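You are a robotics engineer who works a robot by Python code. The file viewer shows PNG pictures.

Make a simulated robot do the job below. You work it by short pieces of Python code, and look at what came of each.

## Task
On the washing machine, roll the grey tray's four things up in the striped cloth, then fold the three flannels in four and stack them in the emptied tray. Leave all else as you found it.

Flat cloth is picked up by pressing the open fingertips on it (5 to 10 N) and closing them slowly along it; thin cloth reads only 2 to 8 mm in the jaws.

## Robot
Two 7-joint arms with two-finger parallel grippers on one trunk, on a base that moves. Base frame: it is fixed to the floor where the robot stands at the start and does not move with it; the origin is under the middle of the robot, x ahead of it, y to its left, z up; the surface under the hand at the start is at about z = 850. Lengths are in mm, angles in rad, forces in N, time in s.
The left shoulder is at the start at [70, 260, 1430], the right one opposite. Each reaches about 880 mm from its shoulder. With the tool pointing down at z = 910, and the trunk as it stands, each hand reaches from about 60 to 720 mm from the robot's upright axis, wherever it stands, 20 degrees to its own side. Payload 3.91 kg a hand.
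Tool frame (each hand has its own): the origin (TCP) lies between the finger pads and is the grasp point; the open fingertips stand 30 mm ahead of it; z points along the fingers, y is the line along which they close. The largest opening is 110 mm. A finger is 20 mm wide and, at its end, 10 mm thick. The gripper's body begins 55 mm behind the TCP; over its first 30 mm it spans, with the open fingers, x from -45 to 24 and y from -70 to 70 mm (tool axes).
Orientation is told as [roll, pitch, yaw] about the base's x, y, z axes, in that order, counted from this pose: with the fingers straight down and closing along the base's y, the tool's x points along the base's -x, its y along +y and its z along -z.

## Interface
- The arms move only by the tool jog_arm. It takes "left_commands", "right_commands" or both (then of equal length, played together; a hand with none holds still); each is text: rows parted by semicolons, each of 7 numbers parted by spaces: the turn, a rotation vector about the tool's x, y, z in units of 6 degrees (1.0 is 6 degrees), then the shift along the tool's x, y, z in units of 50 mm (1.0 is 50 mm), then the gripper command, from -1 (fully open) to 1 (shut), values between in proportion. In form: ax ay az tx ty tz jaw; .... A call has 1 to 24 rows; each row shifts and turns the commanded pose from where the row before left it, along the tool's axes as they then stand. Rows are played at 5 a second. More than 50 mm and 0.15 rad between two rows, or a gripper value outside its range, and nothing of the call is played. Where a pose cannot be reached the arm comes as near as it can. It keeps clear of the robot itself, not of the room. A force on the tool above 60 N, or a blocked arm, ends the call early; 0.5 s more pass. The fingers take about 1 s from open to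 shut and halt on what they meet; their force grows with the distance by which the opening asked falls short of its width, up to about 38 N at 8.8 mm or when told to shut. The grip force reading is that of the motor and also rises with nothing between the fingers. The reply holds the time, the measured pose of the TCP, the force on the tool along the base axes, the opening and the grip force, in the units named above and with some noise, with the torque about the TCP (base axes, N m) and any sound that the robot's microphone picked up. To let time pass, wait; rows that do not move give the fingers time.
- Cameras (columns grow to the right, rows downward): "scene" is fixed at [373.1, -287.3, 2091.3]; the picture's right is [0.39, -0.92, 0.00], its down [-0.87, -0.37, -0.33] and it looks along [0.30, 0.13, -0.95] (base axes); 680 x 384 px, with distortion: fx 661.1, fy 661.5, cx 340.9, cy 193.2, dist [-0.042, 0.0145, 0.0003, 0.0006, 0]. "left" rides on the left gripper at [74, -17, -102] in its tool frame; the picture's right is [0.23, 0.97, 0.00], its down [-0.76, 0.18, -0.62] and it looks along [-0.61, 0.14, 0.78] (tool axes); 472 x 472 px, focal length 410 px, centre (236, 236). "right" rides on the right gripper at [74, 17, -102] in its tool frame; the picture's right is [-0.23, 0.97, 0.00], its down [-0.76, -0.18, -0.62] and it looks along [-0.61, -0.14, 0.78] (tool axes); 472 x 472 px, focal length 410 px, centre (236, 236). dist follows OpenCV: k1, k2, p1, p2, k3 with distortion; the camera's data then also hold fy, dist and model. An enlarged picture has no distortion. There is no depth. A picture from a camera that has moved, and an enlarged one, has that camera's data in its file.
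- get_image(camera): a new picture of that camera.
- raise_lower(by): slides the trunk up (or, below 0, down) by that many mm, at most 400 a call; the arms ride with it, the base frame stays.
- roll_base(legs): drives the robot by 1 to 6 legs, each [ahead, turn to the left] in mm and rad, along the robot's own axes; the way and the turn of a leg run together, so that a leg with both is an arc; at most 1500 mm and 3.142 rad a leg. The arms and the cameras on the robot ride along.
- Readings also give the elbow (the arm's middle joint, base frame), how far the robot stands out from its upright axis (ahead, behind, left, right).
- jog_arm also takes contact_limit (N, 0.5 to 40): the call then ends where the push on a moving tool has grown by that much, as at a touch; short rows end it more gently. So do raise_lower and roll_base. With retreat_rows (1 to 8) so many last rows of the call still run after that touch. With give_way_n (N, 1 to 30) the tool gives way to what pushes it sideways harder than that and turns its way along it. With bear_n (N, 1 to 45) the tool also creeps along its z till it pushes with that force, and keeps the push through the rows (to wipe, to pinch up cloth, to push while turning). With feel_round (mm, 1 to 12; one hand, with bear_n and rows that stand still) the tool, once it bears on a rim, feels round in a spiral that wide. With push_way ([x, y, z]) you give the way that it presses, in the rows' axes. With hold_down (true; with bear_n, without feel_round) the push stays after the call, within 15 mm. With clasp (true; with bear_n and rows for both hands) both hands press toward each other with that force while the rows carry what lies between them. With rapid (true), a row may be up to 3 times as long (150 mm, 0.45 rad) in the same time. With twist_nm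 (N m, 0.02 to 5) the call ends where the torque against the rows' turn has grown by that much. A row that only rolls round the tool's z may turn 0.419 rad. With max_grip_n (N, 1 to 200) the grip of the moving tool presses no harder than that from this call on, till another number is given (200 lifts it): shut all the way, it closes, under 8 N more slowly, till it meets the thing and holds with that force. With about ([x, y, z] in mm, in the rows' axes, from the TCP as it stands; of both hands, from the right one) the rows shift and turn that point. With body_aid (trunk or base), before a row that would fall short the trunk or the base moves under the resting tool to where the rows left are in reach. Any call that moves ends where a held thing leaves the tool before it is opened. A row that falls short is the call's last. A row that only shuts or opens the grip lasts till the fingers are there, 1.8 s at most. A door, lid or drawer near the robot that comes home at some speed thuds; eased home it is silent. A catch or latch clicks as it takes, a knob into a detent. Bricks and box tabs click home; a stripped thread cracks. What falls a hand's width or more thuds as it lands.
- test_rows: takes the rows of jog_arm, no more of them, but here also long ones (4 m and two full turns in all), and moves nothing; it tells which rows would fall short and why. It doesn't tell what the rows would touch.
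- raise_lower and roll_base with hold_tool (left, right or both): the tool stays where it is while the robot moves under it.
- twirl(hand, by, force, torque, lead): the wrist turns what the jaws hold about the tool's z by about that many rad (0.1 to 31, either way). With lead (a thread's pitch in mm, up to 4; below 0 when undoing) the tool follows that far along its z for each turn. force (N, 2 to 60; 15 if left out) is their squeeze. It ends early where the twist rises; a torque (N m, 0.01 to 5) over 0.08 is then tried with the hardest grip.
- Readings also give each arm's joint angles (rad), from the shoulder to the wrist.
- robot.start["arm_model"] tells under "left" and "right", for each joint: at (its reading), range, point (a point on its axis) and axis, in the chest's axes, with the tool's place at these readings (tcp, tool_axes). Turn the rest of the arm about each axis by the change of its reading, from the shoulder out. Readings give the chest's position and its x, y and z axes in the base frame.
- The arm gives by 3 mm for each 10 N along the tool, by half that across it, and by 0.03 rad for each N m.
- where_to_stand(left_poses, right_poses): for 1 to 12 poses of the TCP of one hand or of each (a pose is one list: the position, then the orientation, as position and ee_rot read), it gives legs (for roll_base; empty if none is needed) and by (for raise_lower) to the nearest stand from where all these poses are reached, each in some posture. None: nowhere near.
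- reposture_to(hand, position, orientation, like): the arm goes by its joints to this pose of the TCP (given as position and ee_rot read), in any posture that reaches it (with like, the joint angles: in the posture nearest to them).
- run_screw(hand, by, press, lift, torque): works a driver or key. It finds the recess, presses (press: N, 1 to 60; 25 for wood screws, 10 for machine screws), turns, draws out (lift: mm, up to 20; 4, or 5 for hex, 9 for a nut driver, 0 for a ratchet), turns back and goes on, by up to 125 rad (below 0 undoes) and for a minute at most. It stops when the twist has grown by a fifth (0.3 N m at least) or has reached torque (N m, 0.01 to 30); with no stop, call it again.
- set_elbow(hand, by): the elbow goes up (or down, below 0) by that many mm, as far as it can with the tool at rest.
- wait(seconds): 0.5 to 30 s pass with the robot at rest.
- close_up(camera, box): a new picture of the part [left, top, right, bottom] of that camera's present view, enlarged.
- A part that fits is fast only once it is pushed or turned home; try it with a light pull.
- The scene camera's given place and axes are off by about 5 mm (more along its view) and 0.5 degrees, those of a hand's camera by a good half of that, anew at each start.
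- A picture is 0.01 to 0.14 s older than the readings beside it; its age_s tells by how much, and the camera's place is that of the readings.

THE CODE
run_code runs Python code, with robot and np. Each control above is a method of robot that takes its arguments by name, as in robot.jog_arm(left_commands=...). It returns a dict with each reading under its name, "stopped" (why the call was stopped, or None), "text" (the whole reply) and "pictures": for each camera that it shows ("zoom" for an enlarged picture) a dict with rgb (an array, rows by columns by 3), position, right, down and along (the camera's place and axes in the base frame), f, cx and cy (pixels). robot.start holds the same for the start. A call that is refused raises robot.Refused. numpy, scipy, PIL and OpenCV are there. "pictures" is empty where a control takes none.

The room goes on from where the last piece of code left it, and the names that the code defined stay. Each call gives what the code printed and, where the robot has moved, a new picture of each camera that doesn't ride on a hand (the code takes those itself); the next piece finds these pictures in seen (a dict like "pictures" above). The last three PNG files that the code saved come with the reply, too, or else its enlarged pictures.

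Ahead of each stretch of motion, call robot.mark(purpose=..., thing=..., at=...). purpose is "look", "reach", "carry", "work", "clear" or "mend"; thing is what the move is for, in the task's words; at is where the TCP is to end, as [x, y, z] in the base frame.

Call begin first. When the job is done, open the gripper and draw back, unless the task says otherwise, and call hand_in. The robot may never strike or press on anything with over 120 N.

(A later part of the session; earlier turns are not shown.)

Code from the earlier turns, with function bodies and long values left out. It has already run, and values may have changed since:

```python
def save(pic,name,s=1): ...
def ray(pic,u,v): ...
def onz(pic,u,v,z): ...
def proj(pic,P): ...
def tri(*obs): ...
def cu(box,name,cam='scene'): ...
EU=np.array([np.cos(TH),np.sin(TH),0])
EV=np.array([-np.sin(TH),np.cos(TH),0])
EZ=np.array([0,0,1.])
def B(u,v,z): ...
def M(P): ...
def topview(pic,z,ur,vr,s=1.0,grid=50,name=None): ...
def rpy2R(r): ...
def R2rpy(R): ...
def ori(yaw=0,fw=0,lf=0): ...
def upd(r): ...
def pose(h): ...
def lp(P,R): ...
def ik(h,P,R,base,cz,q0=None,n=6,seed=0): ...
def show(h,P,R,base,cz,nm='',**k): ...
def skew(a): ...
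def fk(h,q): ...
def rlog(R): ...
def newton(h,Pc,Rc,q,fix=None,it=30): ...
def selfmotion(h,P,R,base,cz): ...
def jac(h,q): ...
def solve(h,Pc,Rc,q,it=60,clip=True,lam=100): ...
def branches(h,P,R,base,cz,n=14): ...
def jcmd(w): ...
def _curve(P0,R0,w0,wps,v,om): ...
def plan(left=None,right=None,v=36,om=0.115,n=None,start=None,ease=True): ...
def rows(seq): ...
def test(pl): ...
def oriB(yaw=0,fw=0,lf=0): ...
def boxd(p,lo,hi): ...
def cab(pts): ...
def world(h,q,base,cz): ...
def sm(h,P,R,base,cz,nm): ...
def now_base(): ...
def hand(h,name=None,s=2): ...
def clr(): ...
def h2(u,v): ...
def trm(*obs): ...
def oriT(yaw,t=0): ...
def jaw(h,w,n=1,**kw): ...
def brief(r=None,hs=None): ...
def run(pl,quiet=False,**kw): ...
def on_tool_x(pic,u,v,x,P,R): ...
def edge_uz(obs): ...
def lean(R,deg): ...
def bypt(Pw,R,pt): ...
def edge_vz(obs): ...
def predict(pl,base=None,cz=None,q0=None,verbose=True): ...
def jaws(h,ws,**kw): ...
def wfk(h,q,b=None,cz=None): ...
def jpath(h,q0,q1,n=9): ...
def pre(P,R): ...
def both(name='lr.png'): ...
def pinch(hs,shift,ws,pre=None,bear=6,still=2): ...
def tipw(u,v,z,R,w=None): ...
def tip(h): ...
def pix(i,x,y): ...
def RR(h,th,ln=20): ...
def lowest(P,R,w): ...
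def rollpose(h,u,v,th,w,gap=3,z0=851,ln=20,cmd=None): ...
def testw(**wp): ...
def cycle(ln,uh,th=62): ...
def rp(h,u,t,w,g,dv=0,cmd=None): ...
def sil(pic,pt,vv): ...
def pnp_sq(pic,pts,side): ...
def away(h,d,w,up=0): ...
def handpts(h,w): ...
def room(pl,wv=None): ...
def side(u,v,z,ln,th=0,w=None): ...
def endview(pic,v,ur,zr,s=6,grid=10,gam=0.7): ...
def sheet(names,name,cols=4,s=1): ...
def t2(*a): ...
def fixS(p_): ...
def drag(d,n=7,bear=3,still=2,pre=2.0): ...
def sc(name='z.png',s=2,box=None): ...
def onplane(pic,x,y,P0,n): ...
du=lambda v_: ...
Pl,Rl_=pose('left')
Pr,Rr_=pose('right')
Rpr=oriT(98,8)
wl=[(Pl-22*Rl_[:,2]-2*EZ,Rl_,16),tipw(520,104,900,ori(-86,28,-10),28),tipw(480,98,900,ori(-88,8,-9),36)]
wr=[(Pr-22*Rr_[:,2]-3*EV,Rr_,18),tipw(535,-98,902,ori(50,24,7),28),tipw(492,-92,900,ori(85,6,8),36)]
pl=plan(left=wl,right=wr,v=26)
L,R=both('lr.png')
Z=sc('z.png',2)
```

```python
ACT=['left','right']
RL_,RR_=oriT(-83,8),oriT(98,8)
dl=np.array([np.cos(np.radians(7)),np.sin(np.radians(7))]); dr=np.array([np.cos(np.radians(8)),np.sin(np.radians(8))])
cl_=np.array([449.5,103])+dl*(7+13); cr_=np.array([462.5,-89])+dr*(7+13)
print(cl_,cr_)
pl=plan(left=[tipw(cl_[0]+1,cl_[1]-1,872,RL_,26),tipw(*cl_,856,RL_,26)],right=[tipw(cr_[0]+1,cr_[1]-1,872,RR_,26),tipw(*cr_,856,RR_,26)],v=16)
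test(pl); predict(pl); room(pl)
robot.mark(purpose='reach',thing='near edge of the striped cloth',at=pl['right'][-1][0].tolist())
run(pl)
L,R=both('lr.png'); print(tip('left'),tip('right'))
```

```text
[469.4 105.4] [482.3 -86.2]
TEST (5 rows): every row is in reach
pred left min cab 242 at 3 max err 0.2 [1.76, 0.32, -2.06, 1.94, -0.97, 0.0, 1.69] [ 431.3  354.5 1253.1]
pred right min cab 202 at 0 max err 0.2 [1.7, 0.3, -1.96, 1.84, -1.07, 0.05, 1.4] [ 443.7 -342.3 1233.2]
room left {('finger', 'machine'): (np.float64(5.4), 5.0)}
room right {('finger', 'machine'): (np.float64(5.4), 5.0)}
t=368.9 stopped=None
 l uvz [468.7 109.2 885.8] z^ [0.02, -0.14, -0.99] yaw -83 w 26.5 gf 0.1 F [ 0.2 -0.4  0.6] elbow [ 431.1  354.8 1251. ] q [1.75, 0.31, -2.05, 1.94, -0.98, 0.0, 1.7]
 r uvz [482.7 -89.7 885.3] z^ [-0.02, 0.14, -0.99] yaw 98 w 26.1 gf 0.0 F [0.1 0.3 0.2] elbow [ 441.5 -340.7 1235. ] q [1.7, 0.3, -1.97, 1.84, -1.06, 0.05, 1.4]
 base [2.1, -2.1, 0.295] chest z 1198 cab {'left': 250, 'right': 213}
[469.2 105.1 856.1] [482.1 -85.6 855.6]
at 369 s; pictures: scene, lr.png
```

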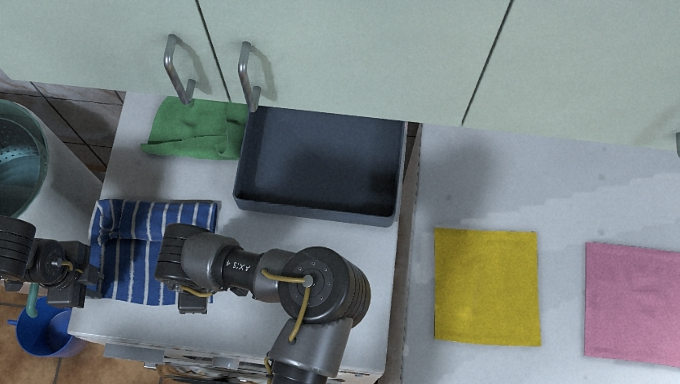

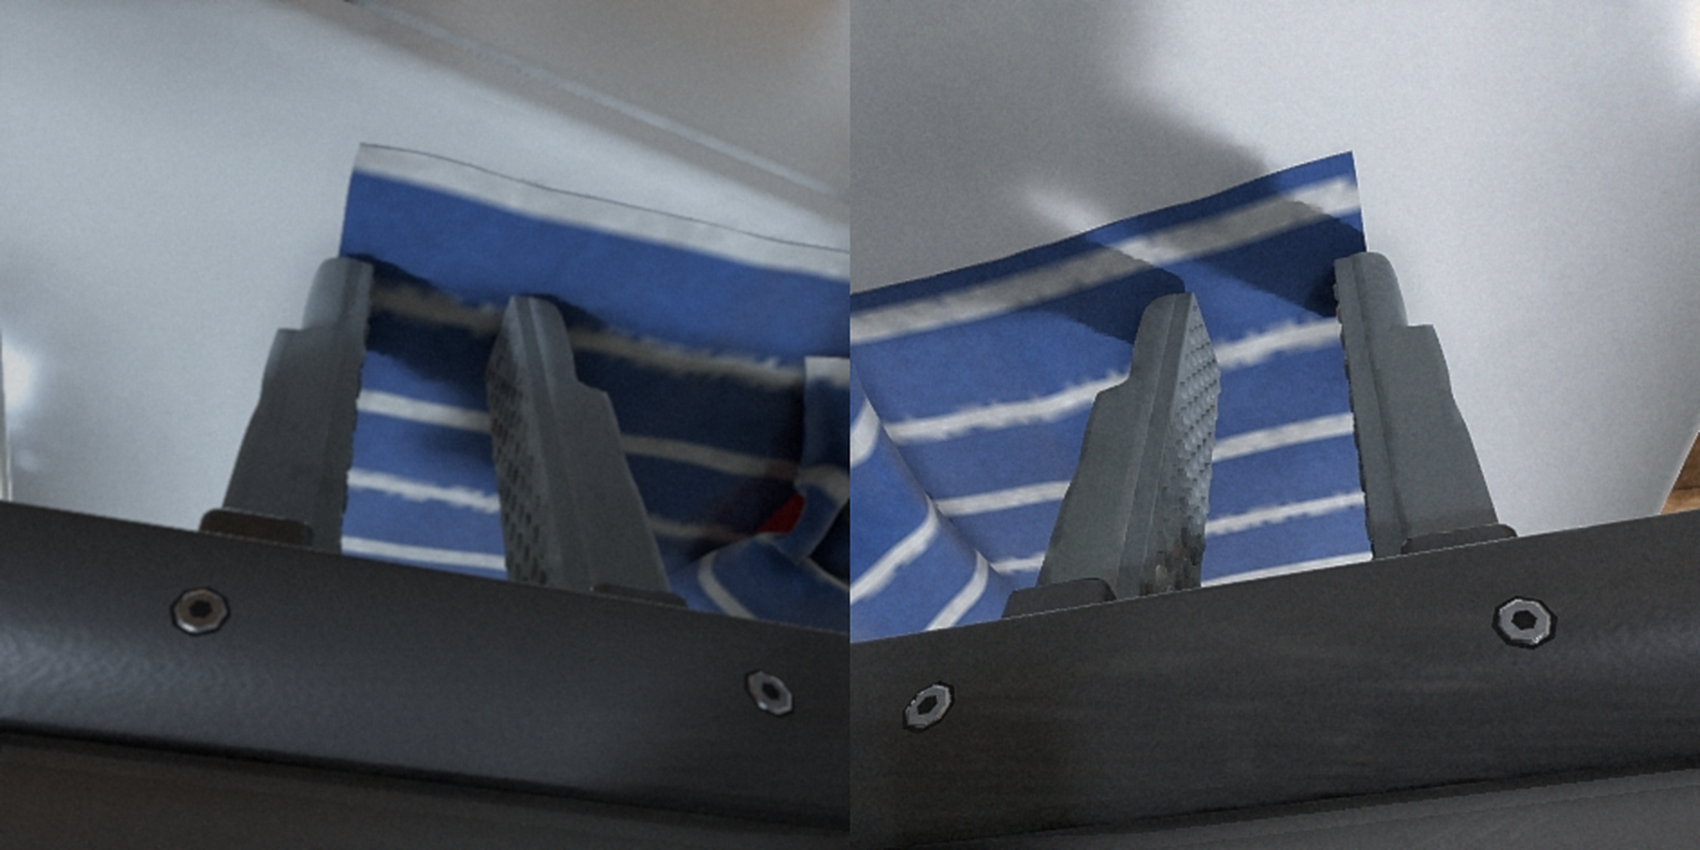

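```python
robot.mark(purpose='reach',thing='near edge of the striped cloth',at=(pose('right')[0]+12*EU-3*EZ).tolist())
sh={'left':B(*(dl*11),0),'right':B(*(dr*11),0)}
r=pinch(['left','right'],sh,[22,18,14,7,0],pre={'left':-2.5*EZ,'right':-2.5*EZ},bear=5.5)
L,R=both('lr.png'); print(tip('left'),tip('right'))
```

```text
t=371.0 stopped=None
 l uvz [478.2 109.7 882.2] z^ [0.02, -0.14, -0.99] yaw -83 w 1.6 gf 36.4 F [-1.6 -1.   7.1] elbow [ 431.8  353.6 1247. ] q [1.74, 0.31, -2.05, 1.89, -0.98, 0.02, 1.66]
 r uvz [492.2 -87.5 882.1] z^ [-0.02, 0.14, -0.99] yaw 98 w 1.6 gf 27.9 F [-1.   0.1  4.5] elbow [ 442.9 -335.9 1231. ] q [1.69, 0.29, -1.97, 1.79, -1.06, 0.07, 1.37]
 base [2.0, -2.1, 0.295] chest z 1198 cab {'left': 246, 'right': 213}
[478.8 105.7 852.5] [491.7 -83.4 852.4]
at 371 s; pictures: scene, lr.png
```

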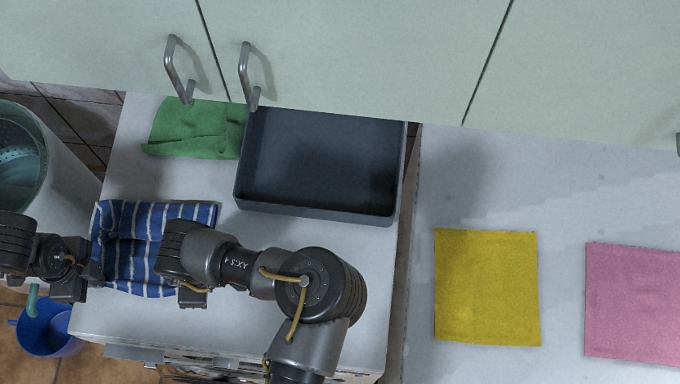

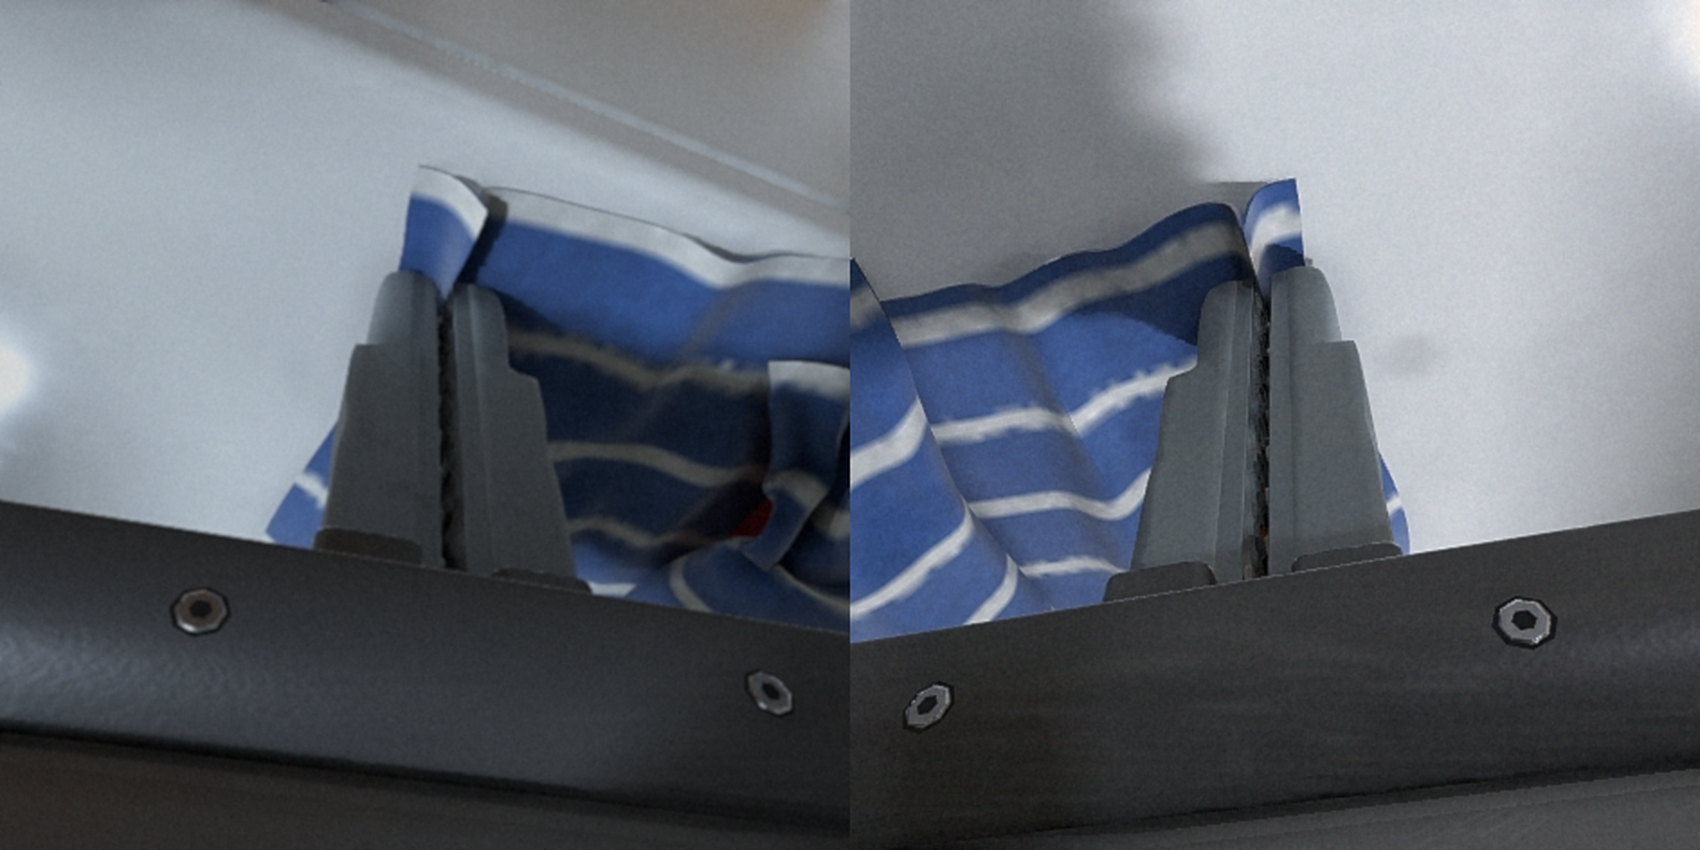

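```python
def lw(u,v,z,yaw,t=8,w=0): return tipw(u,v,z,oriT(yaw,t),w)
pl=plan(left=[lw(487,107,878,-83),lw(507,110,910,-84),lw(543,113,934,-85),lw(585,115,938,-87)],
        right=[lw(500,-82.5,878,98),lw(520,-80,910,97),lw(556,-77,935,95),lw(597,-75,940,93)],v=22)
test(pl); predict(pl); room(pl)
robot.mark(purpose='work',thing='striped cloth',at=pl['right'][-1][0].tolist())
run(pl)
L,R=both('lr.png'); Z=sc('z.png',2); print(tip('left'),tip('right'))
```

```text
TEST (9 rows): every row is in reach
pred left min cab 134 at 9 max err 0.2 [1.89, 0.25, -2.06, 1.49, -1.04, 0.38, 1.32] [ 426.6  328.9 1300.6]
pred right min cab 116 at 9 max err 0.2 [1.83, 0.17, -1.97, 1.36, -1.14, 0.38, 1.19] [ 442.5 -294.1 1284.4]
room left {('finger', 'machine'): (np.float64(1.9), 0.0)}
room right {('finger', 'machine'): (np.float64(1.8), 0.0)}
t=373.3 stopped=None
 l uvz [586.4 120.1 964.7] z^ [0.01, -0.14, -0.99] yaw -87 w 1.6 gf 35.7 F [ 0.  -0.6  0.4] elbow [ 427.7  328.7 1299. ] q [1.88, 0.24, -2.07, 1.48, -1.04, 0.37, 1.32]
 r uvz [598.2 -79.3 967.3] z^ [-0.01, 0.14, -0.99] yaw 93 w 1.6 gf 28.2 F [-0.1  0.2  0.1] elbow [ 441.8 -292.9 1280. ] q [1.82, 0.18, -1.96, 1.34, -1.15, 0.38, 1.17]
 base [2.0, -2.1, 0.295] chest z 1199 cab {'left': 134, 'right': 115}
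[586.7 116.  935. ] [597.9 -75.1 937.6]
at 373 s; pictures: scene, lr.png, z.png
```

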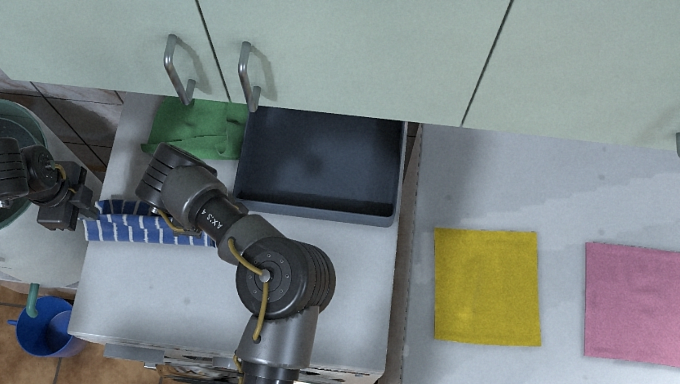

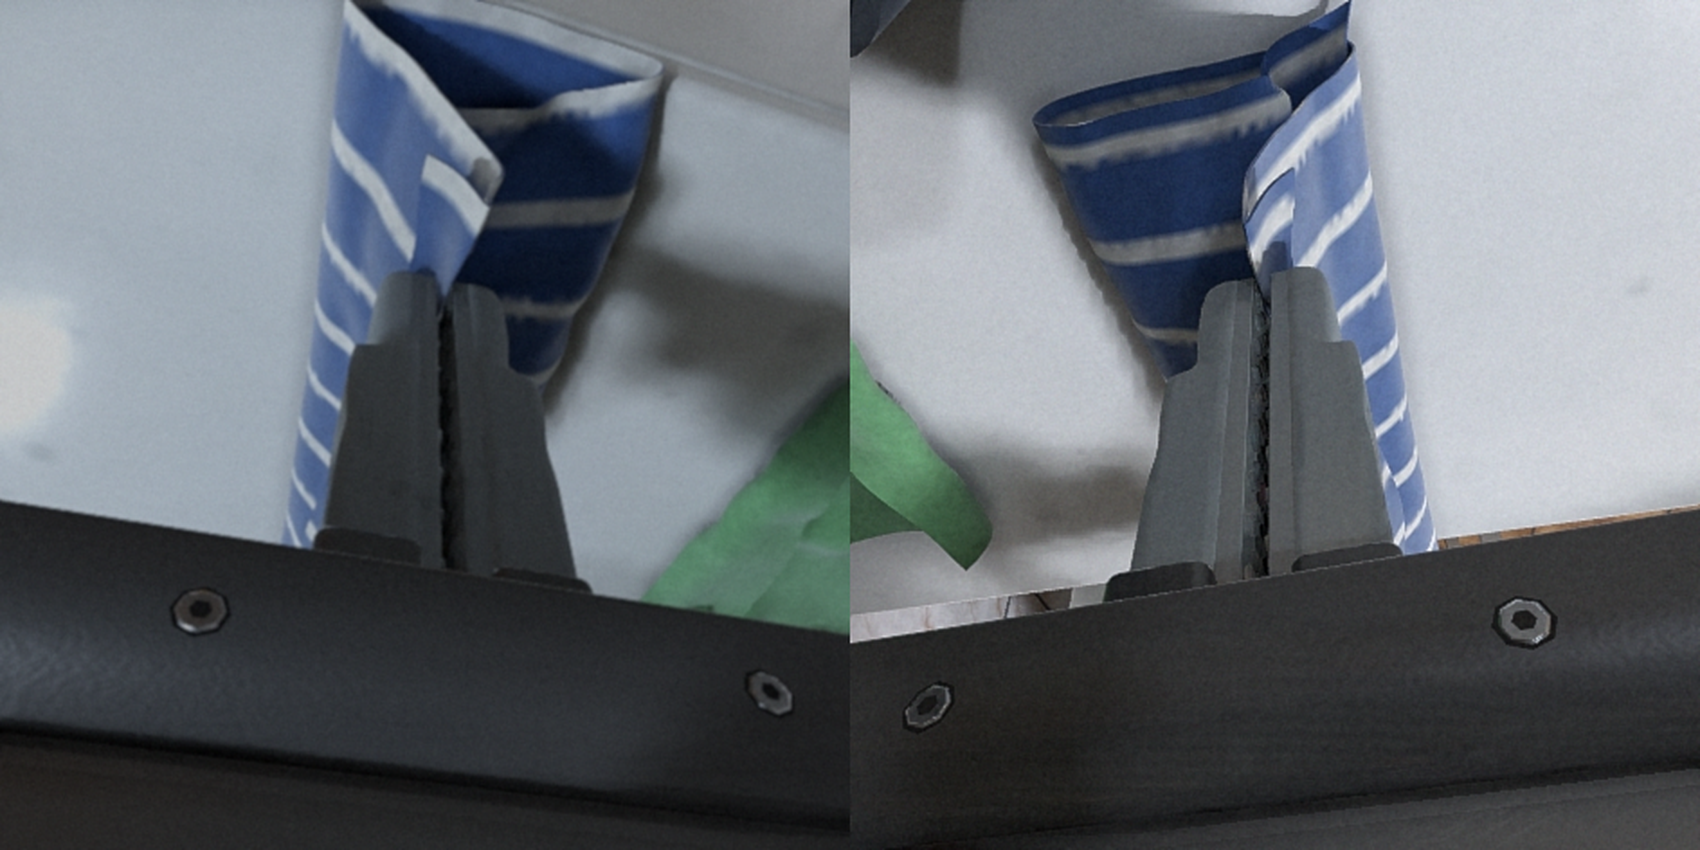

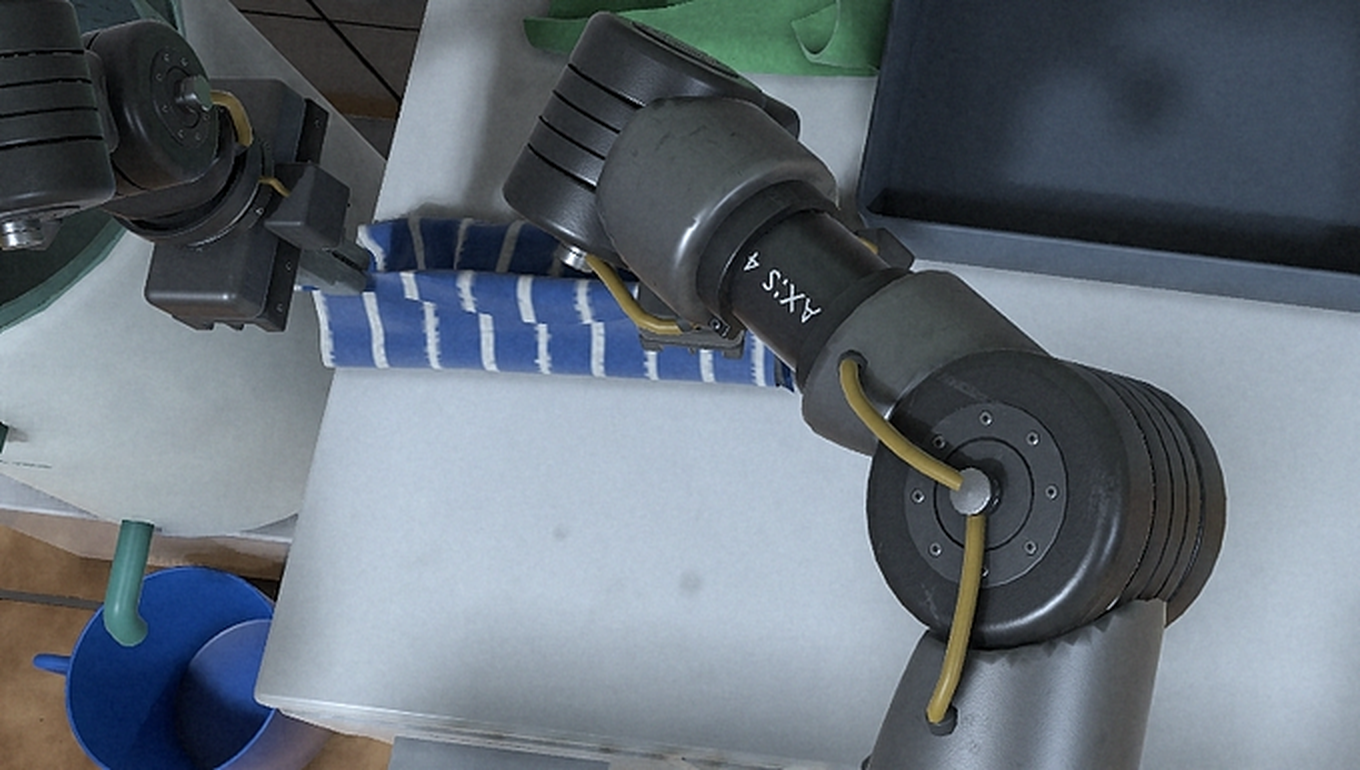

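```python
for x,y in [(330,367),(490,373),(600,378),(770,388)]: print('crease',np.round(M(onz(Z,*h2(x,y),856)),1))
for x,y in [(362,226),(420,219),(520,222)]: print('far',np.round(M(onz(Z,*h2(x,y),872)),1))
for x,y,z in [(660,72,858),(635,200,870),(585,305,872),(348,5,853),(335,140,856),(315,310,856)]: print('L',np.round(M(onz(L,*pix(0,x,y),z)),1))
for x,y,z in [(1035,122,866),(1090,245,868),(1140,335,870),(1352,50,856),(1385,270,856)]: print('R',np.round(M(onz(R,*pix(1,x,y),z)),1))
```

```text
crease [554.1 144.9 856. ]
crease [561.1  58.6 856. ]
crease [565.4  -0.7 856. ]
crease [570.8 -92.4 856. ]
far [629.9 140.1 872. ]
far [637.6 109.8 872. ]
far [642.3  55.5 872. ]
L [636.7 149.3 858. ]
L [642.6 120.5 870. ]
L [643.8  85.3 872. ]
L [556.4 140.1 853. ]
L [560.1 106.3 856. ]
L [565.   45.7 856. ]
R [656.8 -93.4 866. ]
R [655.1 -56.4 868. ]
R [650.4 -22.1 870. ]
R [572.3 -92.1 856. ]
R [568.4 -21.7 856. ]
at 373 s; pictures: none, as the robot has not moved
```

```python
pl=plan(left=[lw(612,114.5,932,-88,10),lw(636,114,910,-89,12),lw(650,113,883,-90,14)],
        right=[lw(624,-75.5,934,92,10),lw(648,-76,912,91,12),lw(662,-77,885,90,14)],v=18)
test(pl); predict(pl); room(pl)
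robot.mark(purpose='work',thing='striped cloth',at=pl['right'][-1][0].tolist())
run(pl)
L,R=both('lr.png'); Z=sc('z.png',2); print(tip('left'),tip('right'))
```

```text
TEST (7 rows): every row is in reach
pred left min cab 127 at 2 max err 0.2 [1.74, 0.17, -2.15, 1.11, -0.91, 0.52, 1.07] [ 442.5  300.2 1244.9]
pred right min cab 108 at 2 max err 0.2 [1.68, 0.1, -2.04, 0.97, -1.03, 0.49, 1.0] [ 452.7 -267.3 1228.3]
room left {}
room right {}
t=375.2 stopped=None
 l uvz [649.9 119.7 912. ] z^ [-0.0, -0.24, -0.97] yaw -90 w 1.6 gf 36.8 F [ 0.1 -0.6  0.6] elbow [ 442.1  299.5 1243. ] q [1.73, 0.16, -2.14, 1.09, -0.92, 0.51, 1.05]
 r uvz [661.8 -84.7 914.8] z^ [0.0, 0.24, -0.97] yaw 90 w 1.6 gf 28.1 F [-0.4  0.4  0.3] elbow [ 450.9 -265.3 1227. ] q [1.68, 0.1, -2.04, 0.95, -1.04, 0.49, 0.98]
 base [2.0, -2.1, 0.295] chest z 1199 cab {'left': 161, 'right': 144}
[649.9 112.5 882.9] [661.9 -77.6 885.7]
at 375 s; pictures: scene, lr.png, z.png
```

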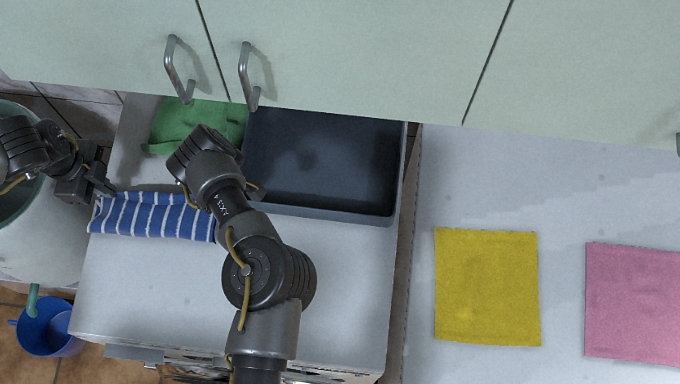

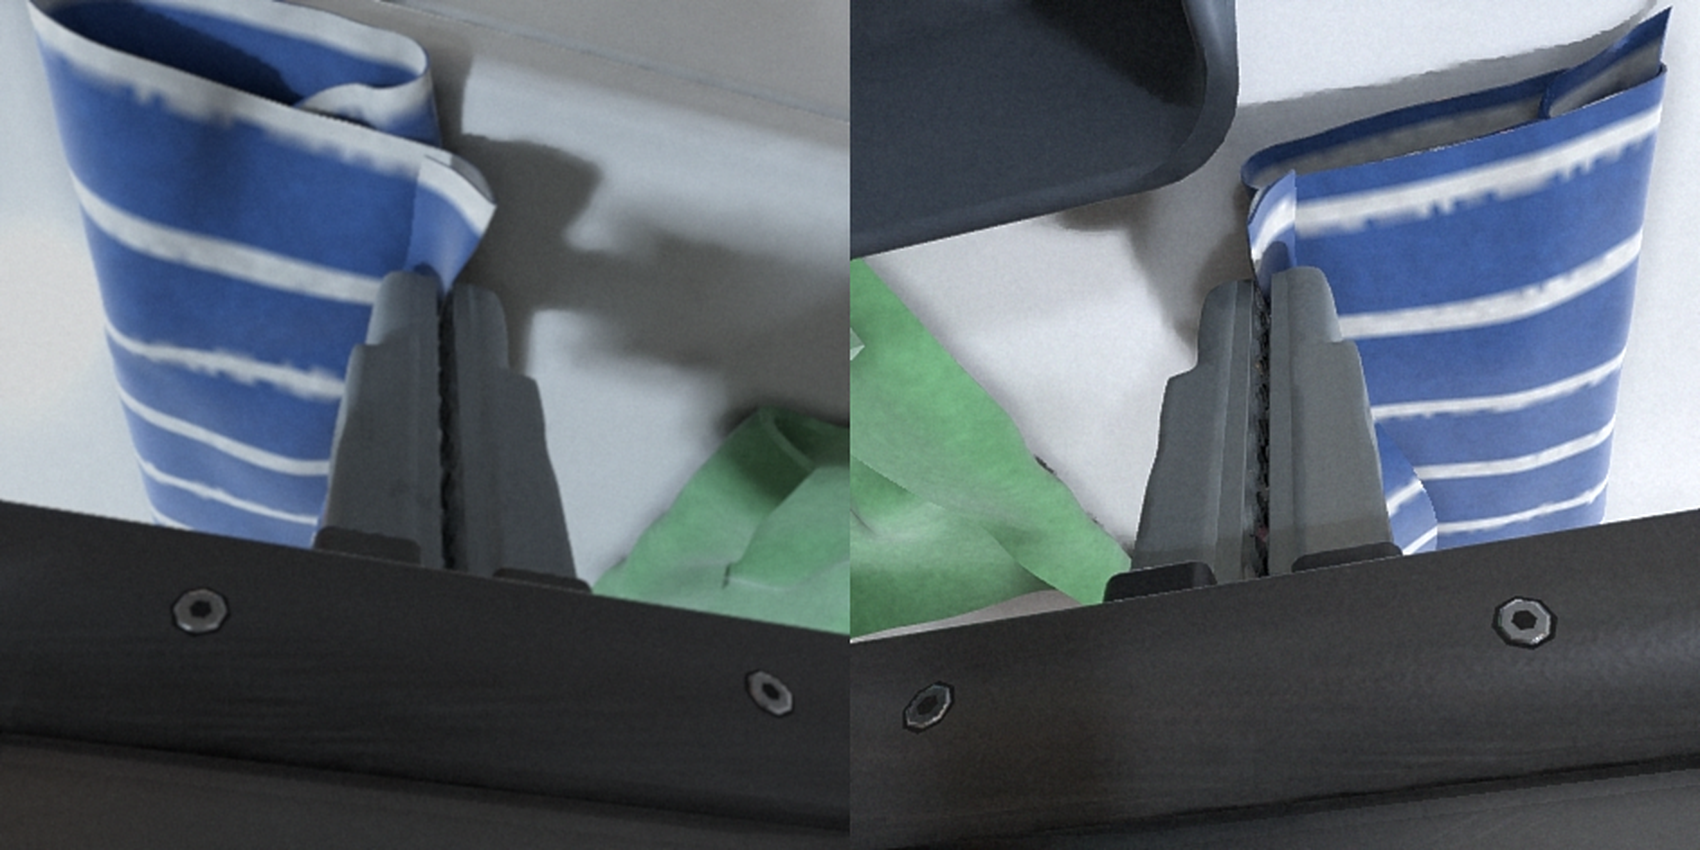

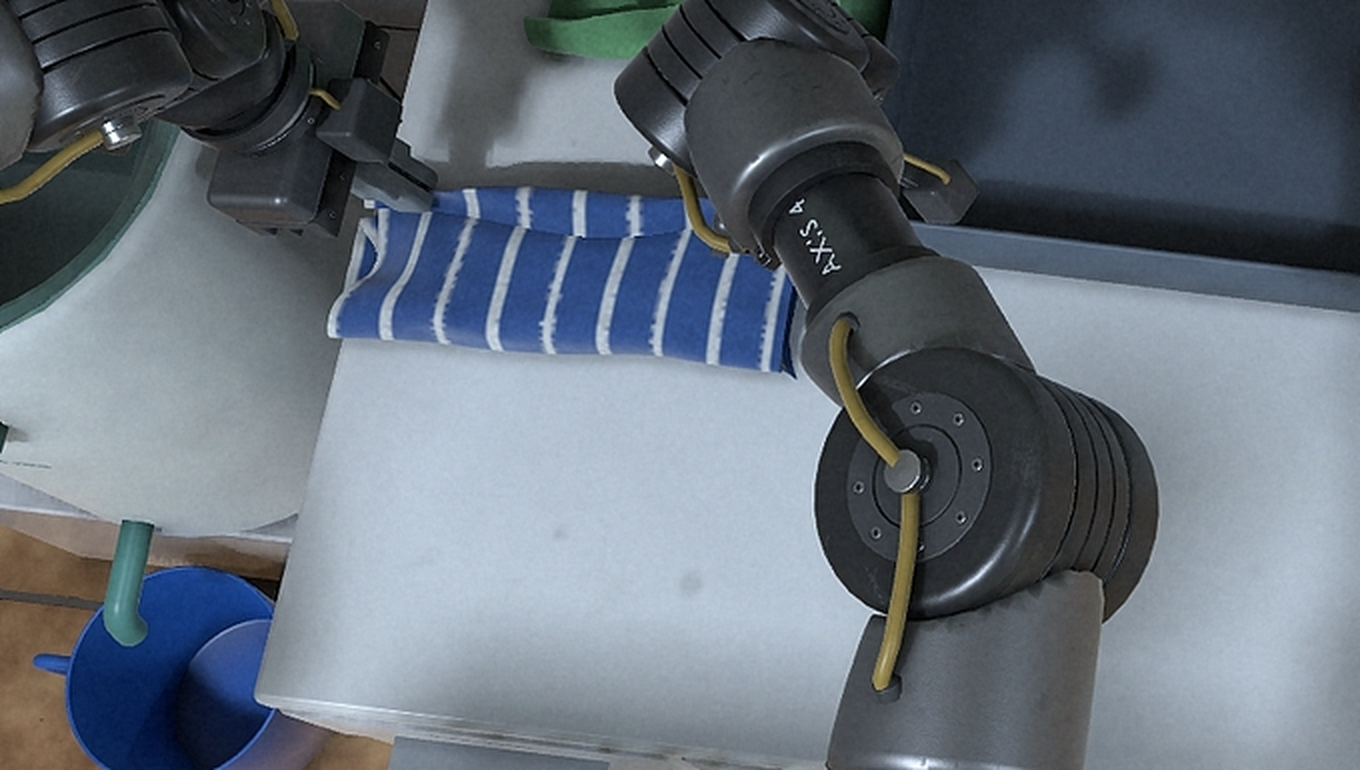

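```python
pl0=plan(left=[lw(651,113,876,-90,14)],right=[lw(663,-77,878,90,14)],n=1,ease=False)
st={h:(pl0[h][-1][0],pl0[h][-1][1],12) for h in pl0}
pl=plan(left=[lw(668,113,871,-90,15,24),lw(686,113,868,-90,17,26),lw(700,116,885,-90,20,28),lw(700,120,915,-90,22,30)],
        right=[lw(680,-77,872,90,15,24),lw(697,-76,868,90,17,26),lw(709,-75,885,90,20,28),lw(708,-74,915,90,22,30)],v=15,start=st)
predict(pl); room(pl)
for h in pl:
    pass
testw({h:pl0[h]+pl[h][1:] for h in pl}) if False else test({h:pl0[h]+pl[h][1:] for h in pl})
```

```text
pred left min cab 157 at 8 max err 0.3 [1.71, 0.11, -2.2, 0.77, -0.86, 0.8, 0.92] [ 445.3  279.6 1234.6]
pred right min cab 129 at 8 max err 0.2 [1.67, 0.0, -2.15, 0.59, -0.98, 0.81, 0.86] [ 452.2 -231.4 1218.4]
room left {}
room right {}
TEST (9 rows): every row is in reach
at 375 s; pictures: scene
```

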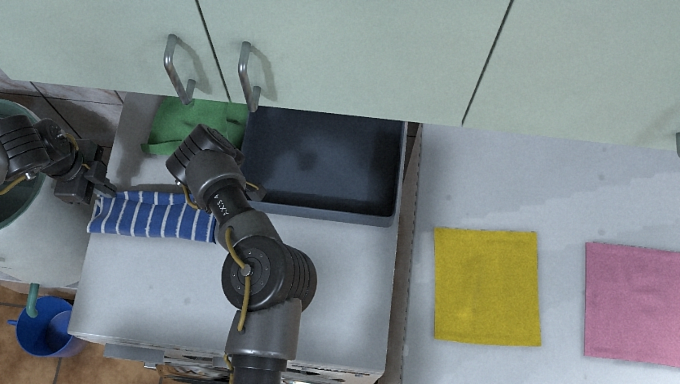

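```python
def lo(u,v,z,fw,lf,w): return tipw(u,v,z,ori(-90,fw,-lf),w)
def ro(u,v,z,fw,lf,w): return tipw(u,v,z,ori(90,fw,lf),w)
robot.mark(purpose='work',thing='striped cloth',at=pl0['right'][-1][0].tolist())
run(pl0,quiet=True)
jaw(['left','right'],12)
pl=plan(left=[lo(668,113,871,2,15,24),lo(686,113,869,5,16,26),lo(700,116,885,8,17,28),lo(700,120,915,10,18,30)],
        right=[ro(680,-77,872,2,15,24),ro(697,-76,869,5,16,26),ro(709,-75,885,8,17,28),ro(708,-74,915,10,18,30)],v=15)
predict(pl); room(pl)
robot.mark(purpose='clear',thing='striped cloth',at=pl['right'][-1][0].tolist())
run(pl)
L,R=both('lr.png'); Z=sc('z.png',2); print(tip('left'),tip('right'))
```

```text
pred left min cab 154 at 8 max err 0.3 [1.75, 0.23, -2.09, 1.09, -0.83, 0.41, 1.05] [ 438.6  322.1 1251.4]
pred right min cab 126 at 8 max err 0.2 [1.7, 0.15, -1.97, 0.98, -0.94, 0.36, 1.01] [ 451.5 -286.8 1235. ]
room left {}
room right {}
t=378.6 stopped=None
 l uvz [694.4 129.9 943. ] z^ [0.18, -0.3, -0.94] yaw -86 w 29.6 gf 0.0 F [ 0.2 -0.8  0.1] elbow [ 437.7  323.7 1253. ] q [1.76, 0.23, -2.11, 1.11, -0.81, 0.41, 1.08]
 r uvz [702.9 -83.  943.4] z^ [0.17, 0.31, -0.94] yaw 87 w 29.6 gf 0.0 F [-0.1  0.2  0.2] elbow [ 449.4 -284.7 1237. ] q [1.71, 0.15, -2.0, 0.98, -0.92, 0.39, 1.02]
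 base [2.0, -2.1, 0.295] chest z 1197 cab {'left': 154, 'right': 127}
[699.9 120.8 914.9] [708.  -73.8 915.3]
at 379 s; pictures: scene, lr.png, z.png
```

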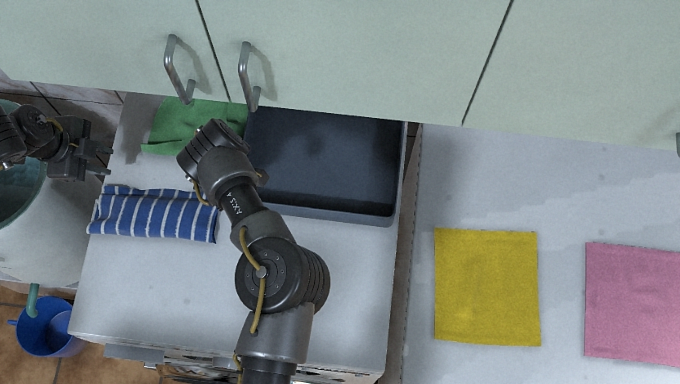

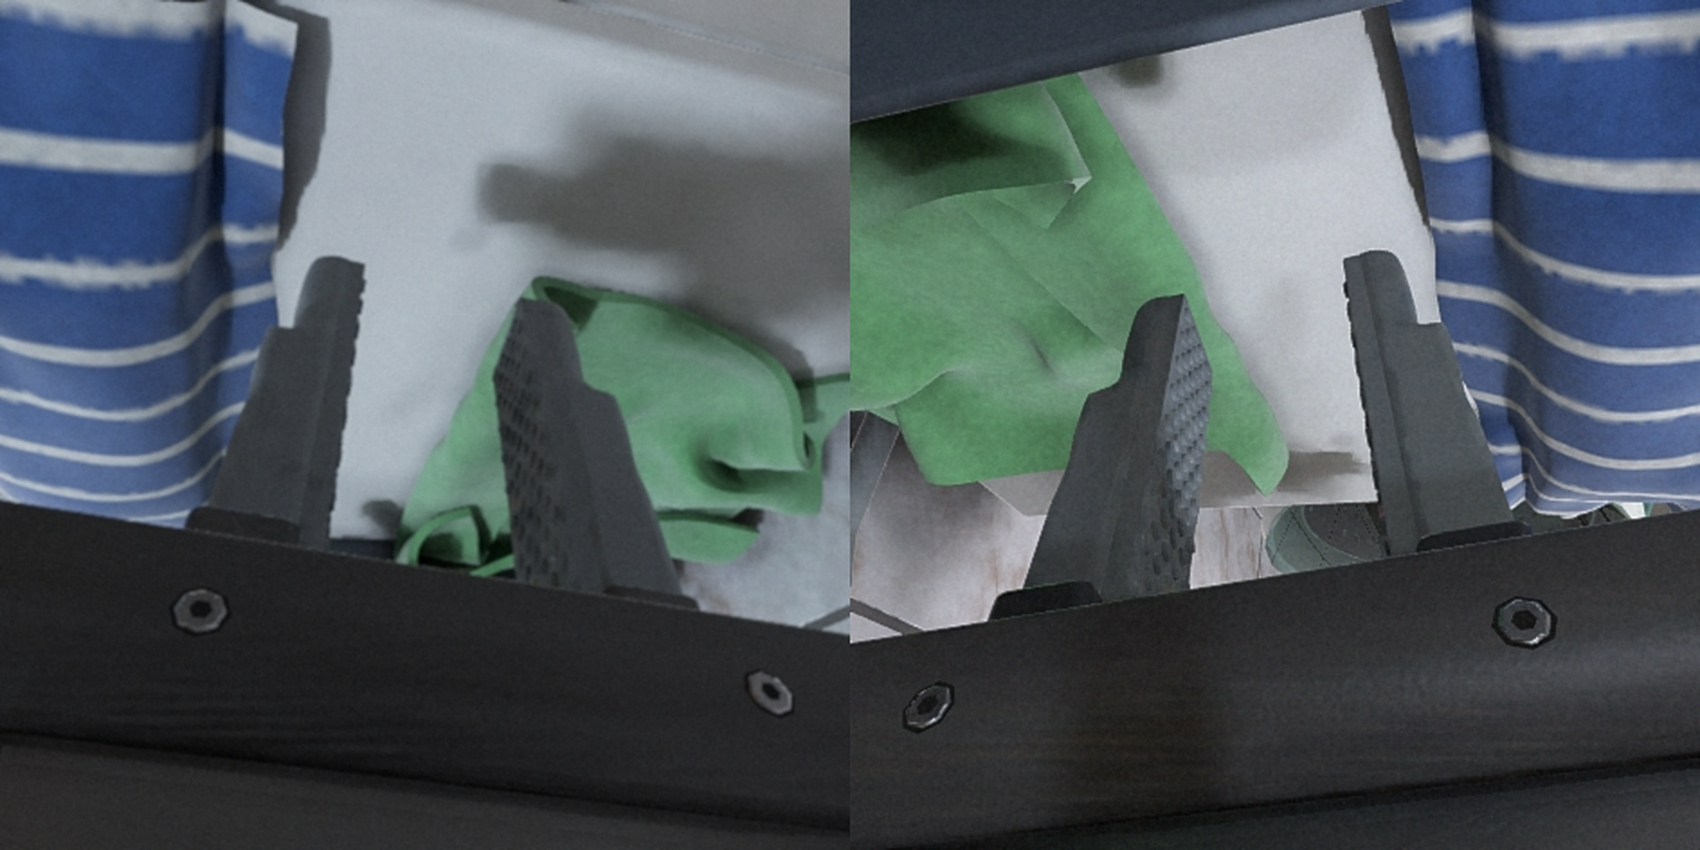

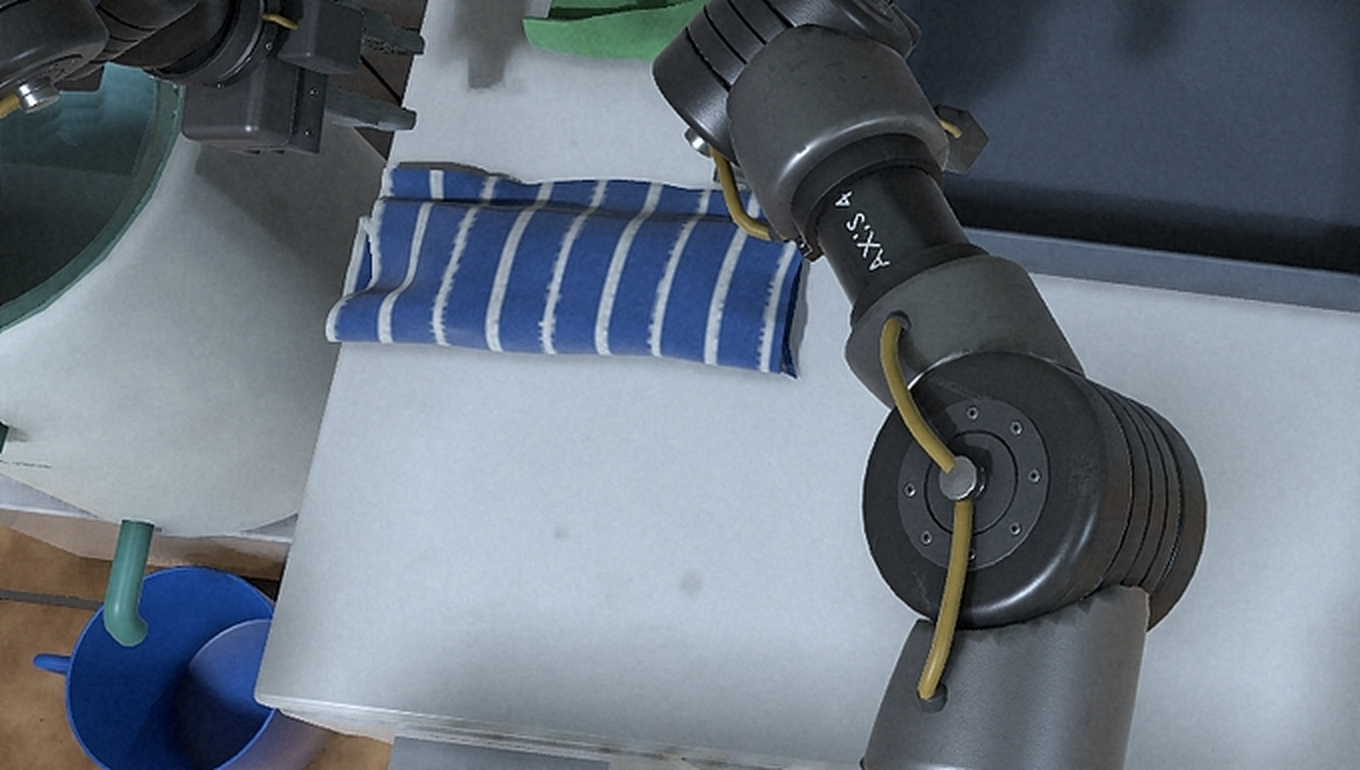

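```python
ROLL0=Z
gl=cu([205,130,472,340],'gl.png','left'); save(gl,'gl.png',2.4)
gr=cu([0,20,270,300],'gr.png','right'); save(gr,'gr.png',2.4)
gs=fixS(cu([125,80,265,170],'gs.png')); save(gs,'gs.png',2)
print(gl['rgb'].shape,gr['rgb'].shape,gs['rgb'].shape)
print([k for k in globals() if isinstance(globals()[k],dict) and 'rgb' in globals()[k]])
```

```text
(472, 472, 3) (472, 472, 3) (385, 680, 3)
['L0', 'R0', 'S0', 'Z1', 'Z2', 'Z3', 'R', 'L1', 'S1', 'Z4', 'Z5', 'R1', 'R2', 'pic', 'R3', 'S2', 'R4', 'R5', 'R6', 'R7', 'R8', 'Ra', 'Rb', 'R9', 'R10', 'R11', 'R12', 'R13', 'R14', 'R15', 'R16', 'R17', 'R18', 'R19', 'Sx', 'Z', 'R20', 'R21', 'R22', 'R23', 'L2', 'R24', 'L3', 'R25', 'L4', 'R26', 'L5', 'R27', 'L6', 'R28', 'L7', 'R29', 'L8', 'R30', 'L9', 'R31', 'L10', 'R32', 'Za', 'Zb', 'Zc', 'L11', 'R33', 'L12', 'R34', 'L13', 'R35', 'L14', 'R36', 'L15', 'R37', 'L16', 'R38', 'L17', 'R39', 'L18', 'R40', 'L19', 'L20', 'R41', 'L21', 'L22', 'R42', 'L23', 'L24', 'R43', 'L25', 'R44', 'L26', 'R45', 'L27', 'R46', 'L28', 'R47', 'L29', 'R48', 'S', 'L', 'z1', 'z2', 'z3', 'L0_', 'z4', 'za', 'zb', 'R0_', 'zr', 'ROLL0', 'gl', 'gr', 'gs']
at 379 s; pictures: gl.png, gr.png, gs.png
```

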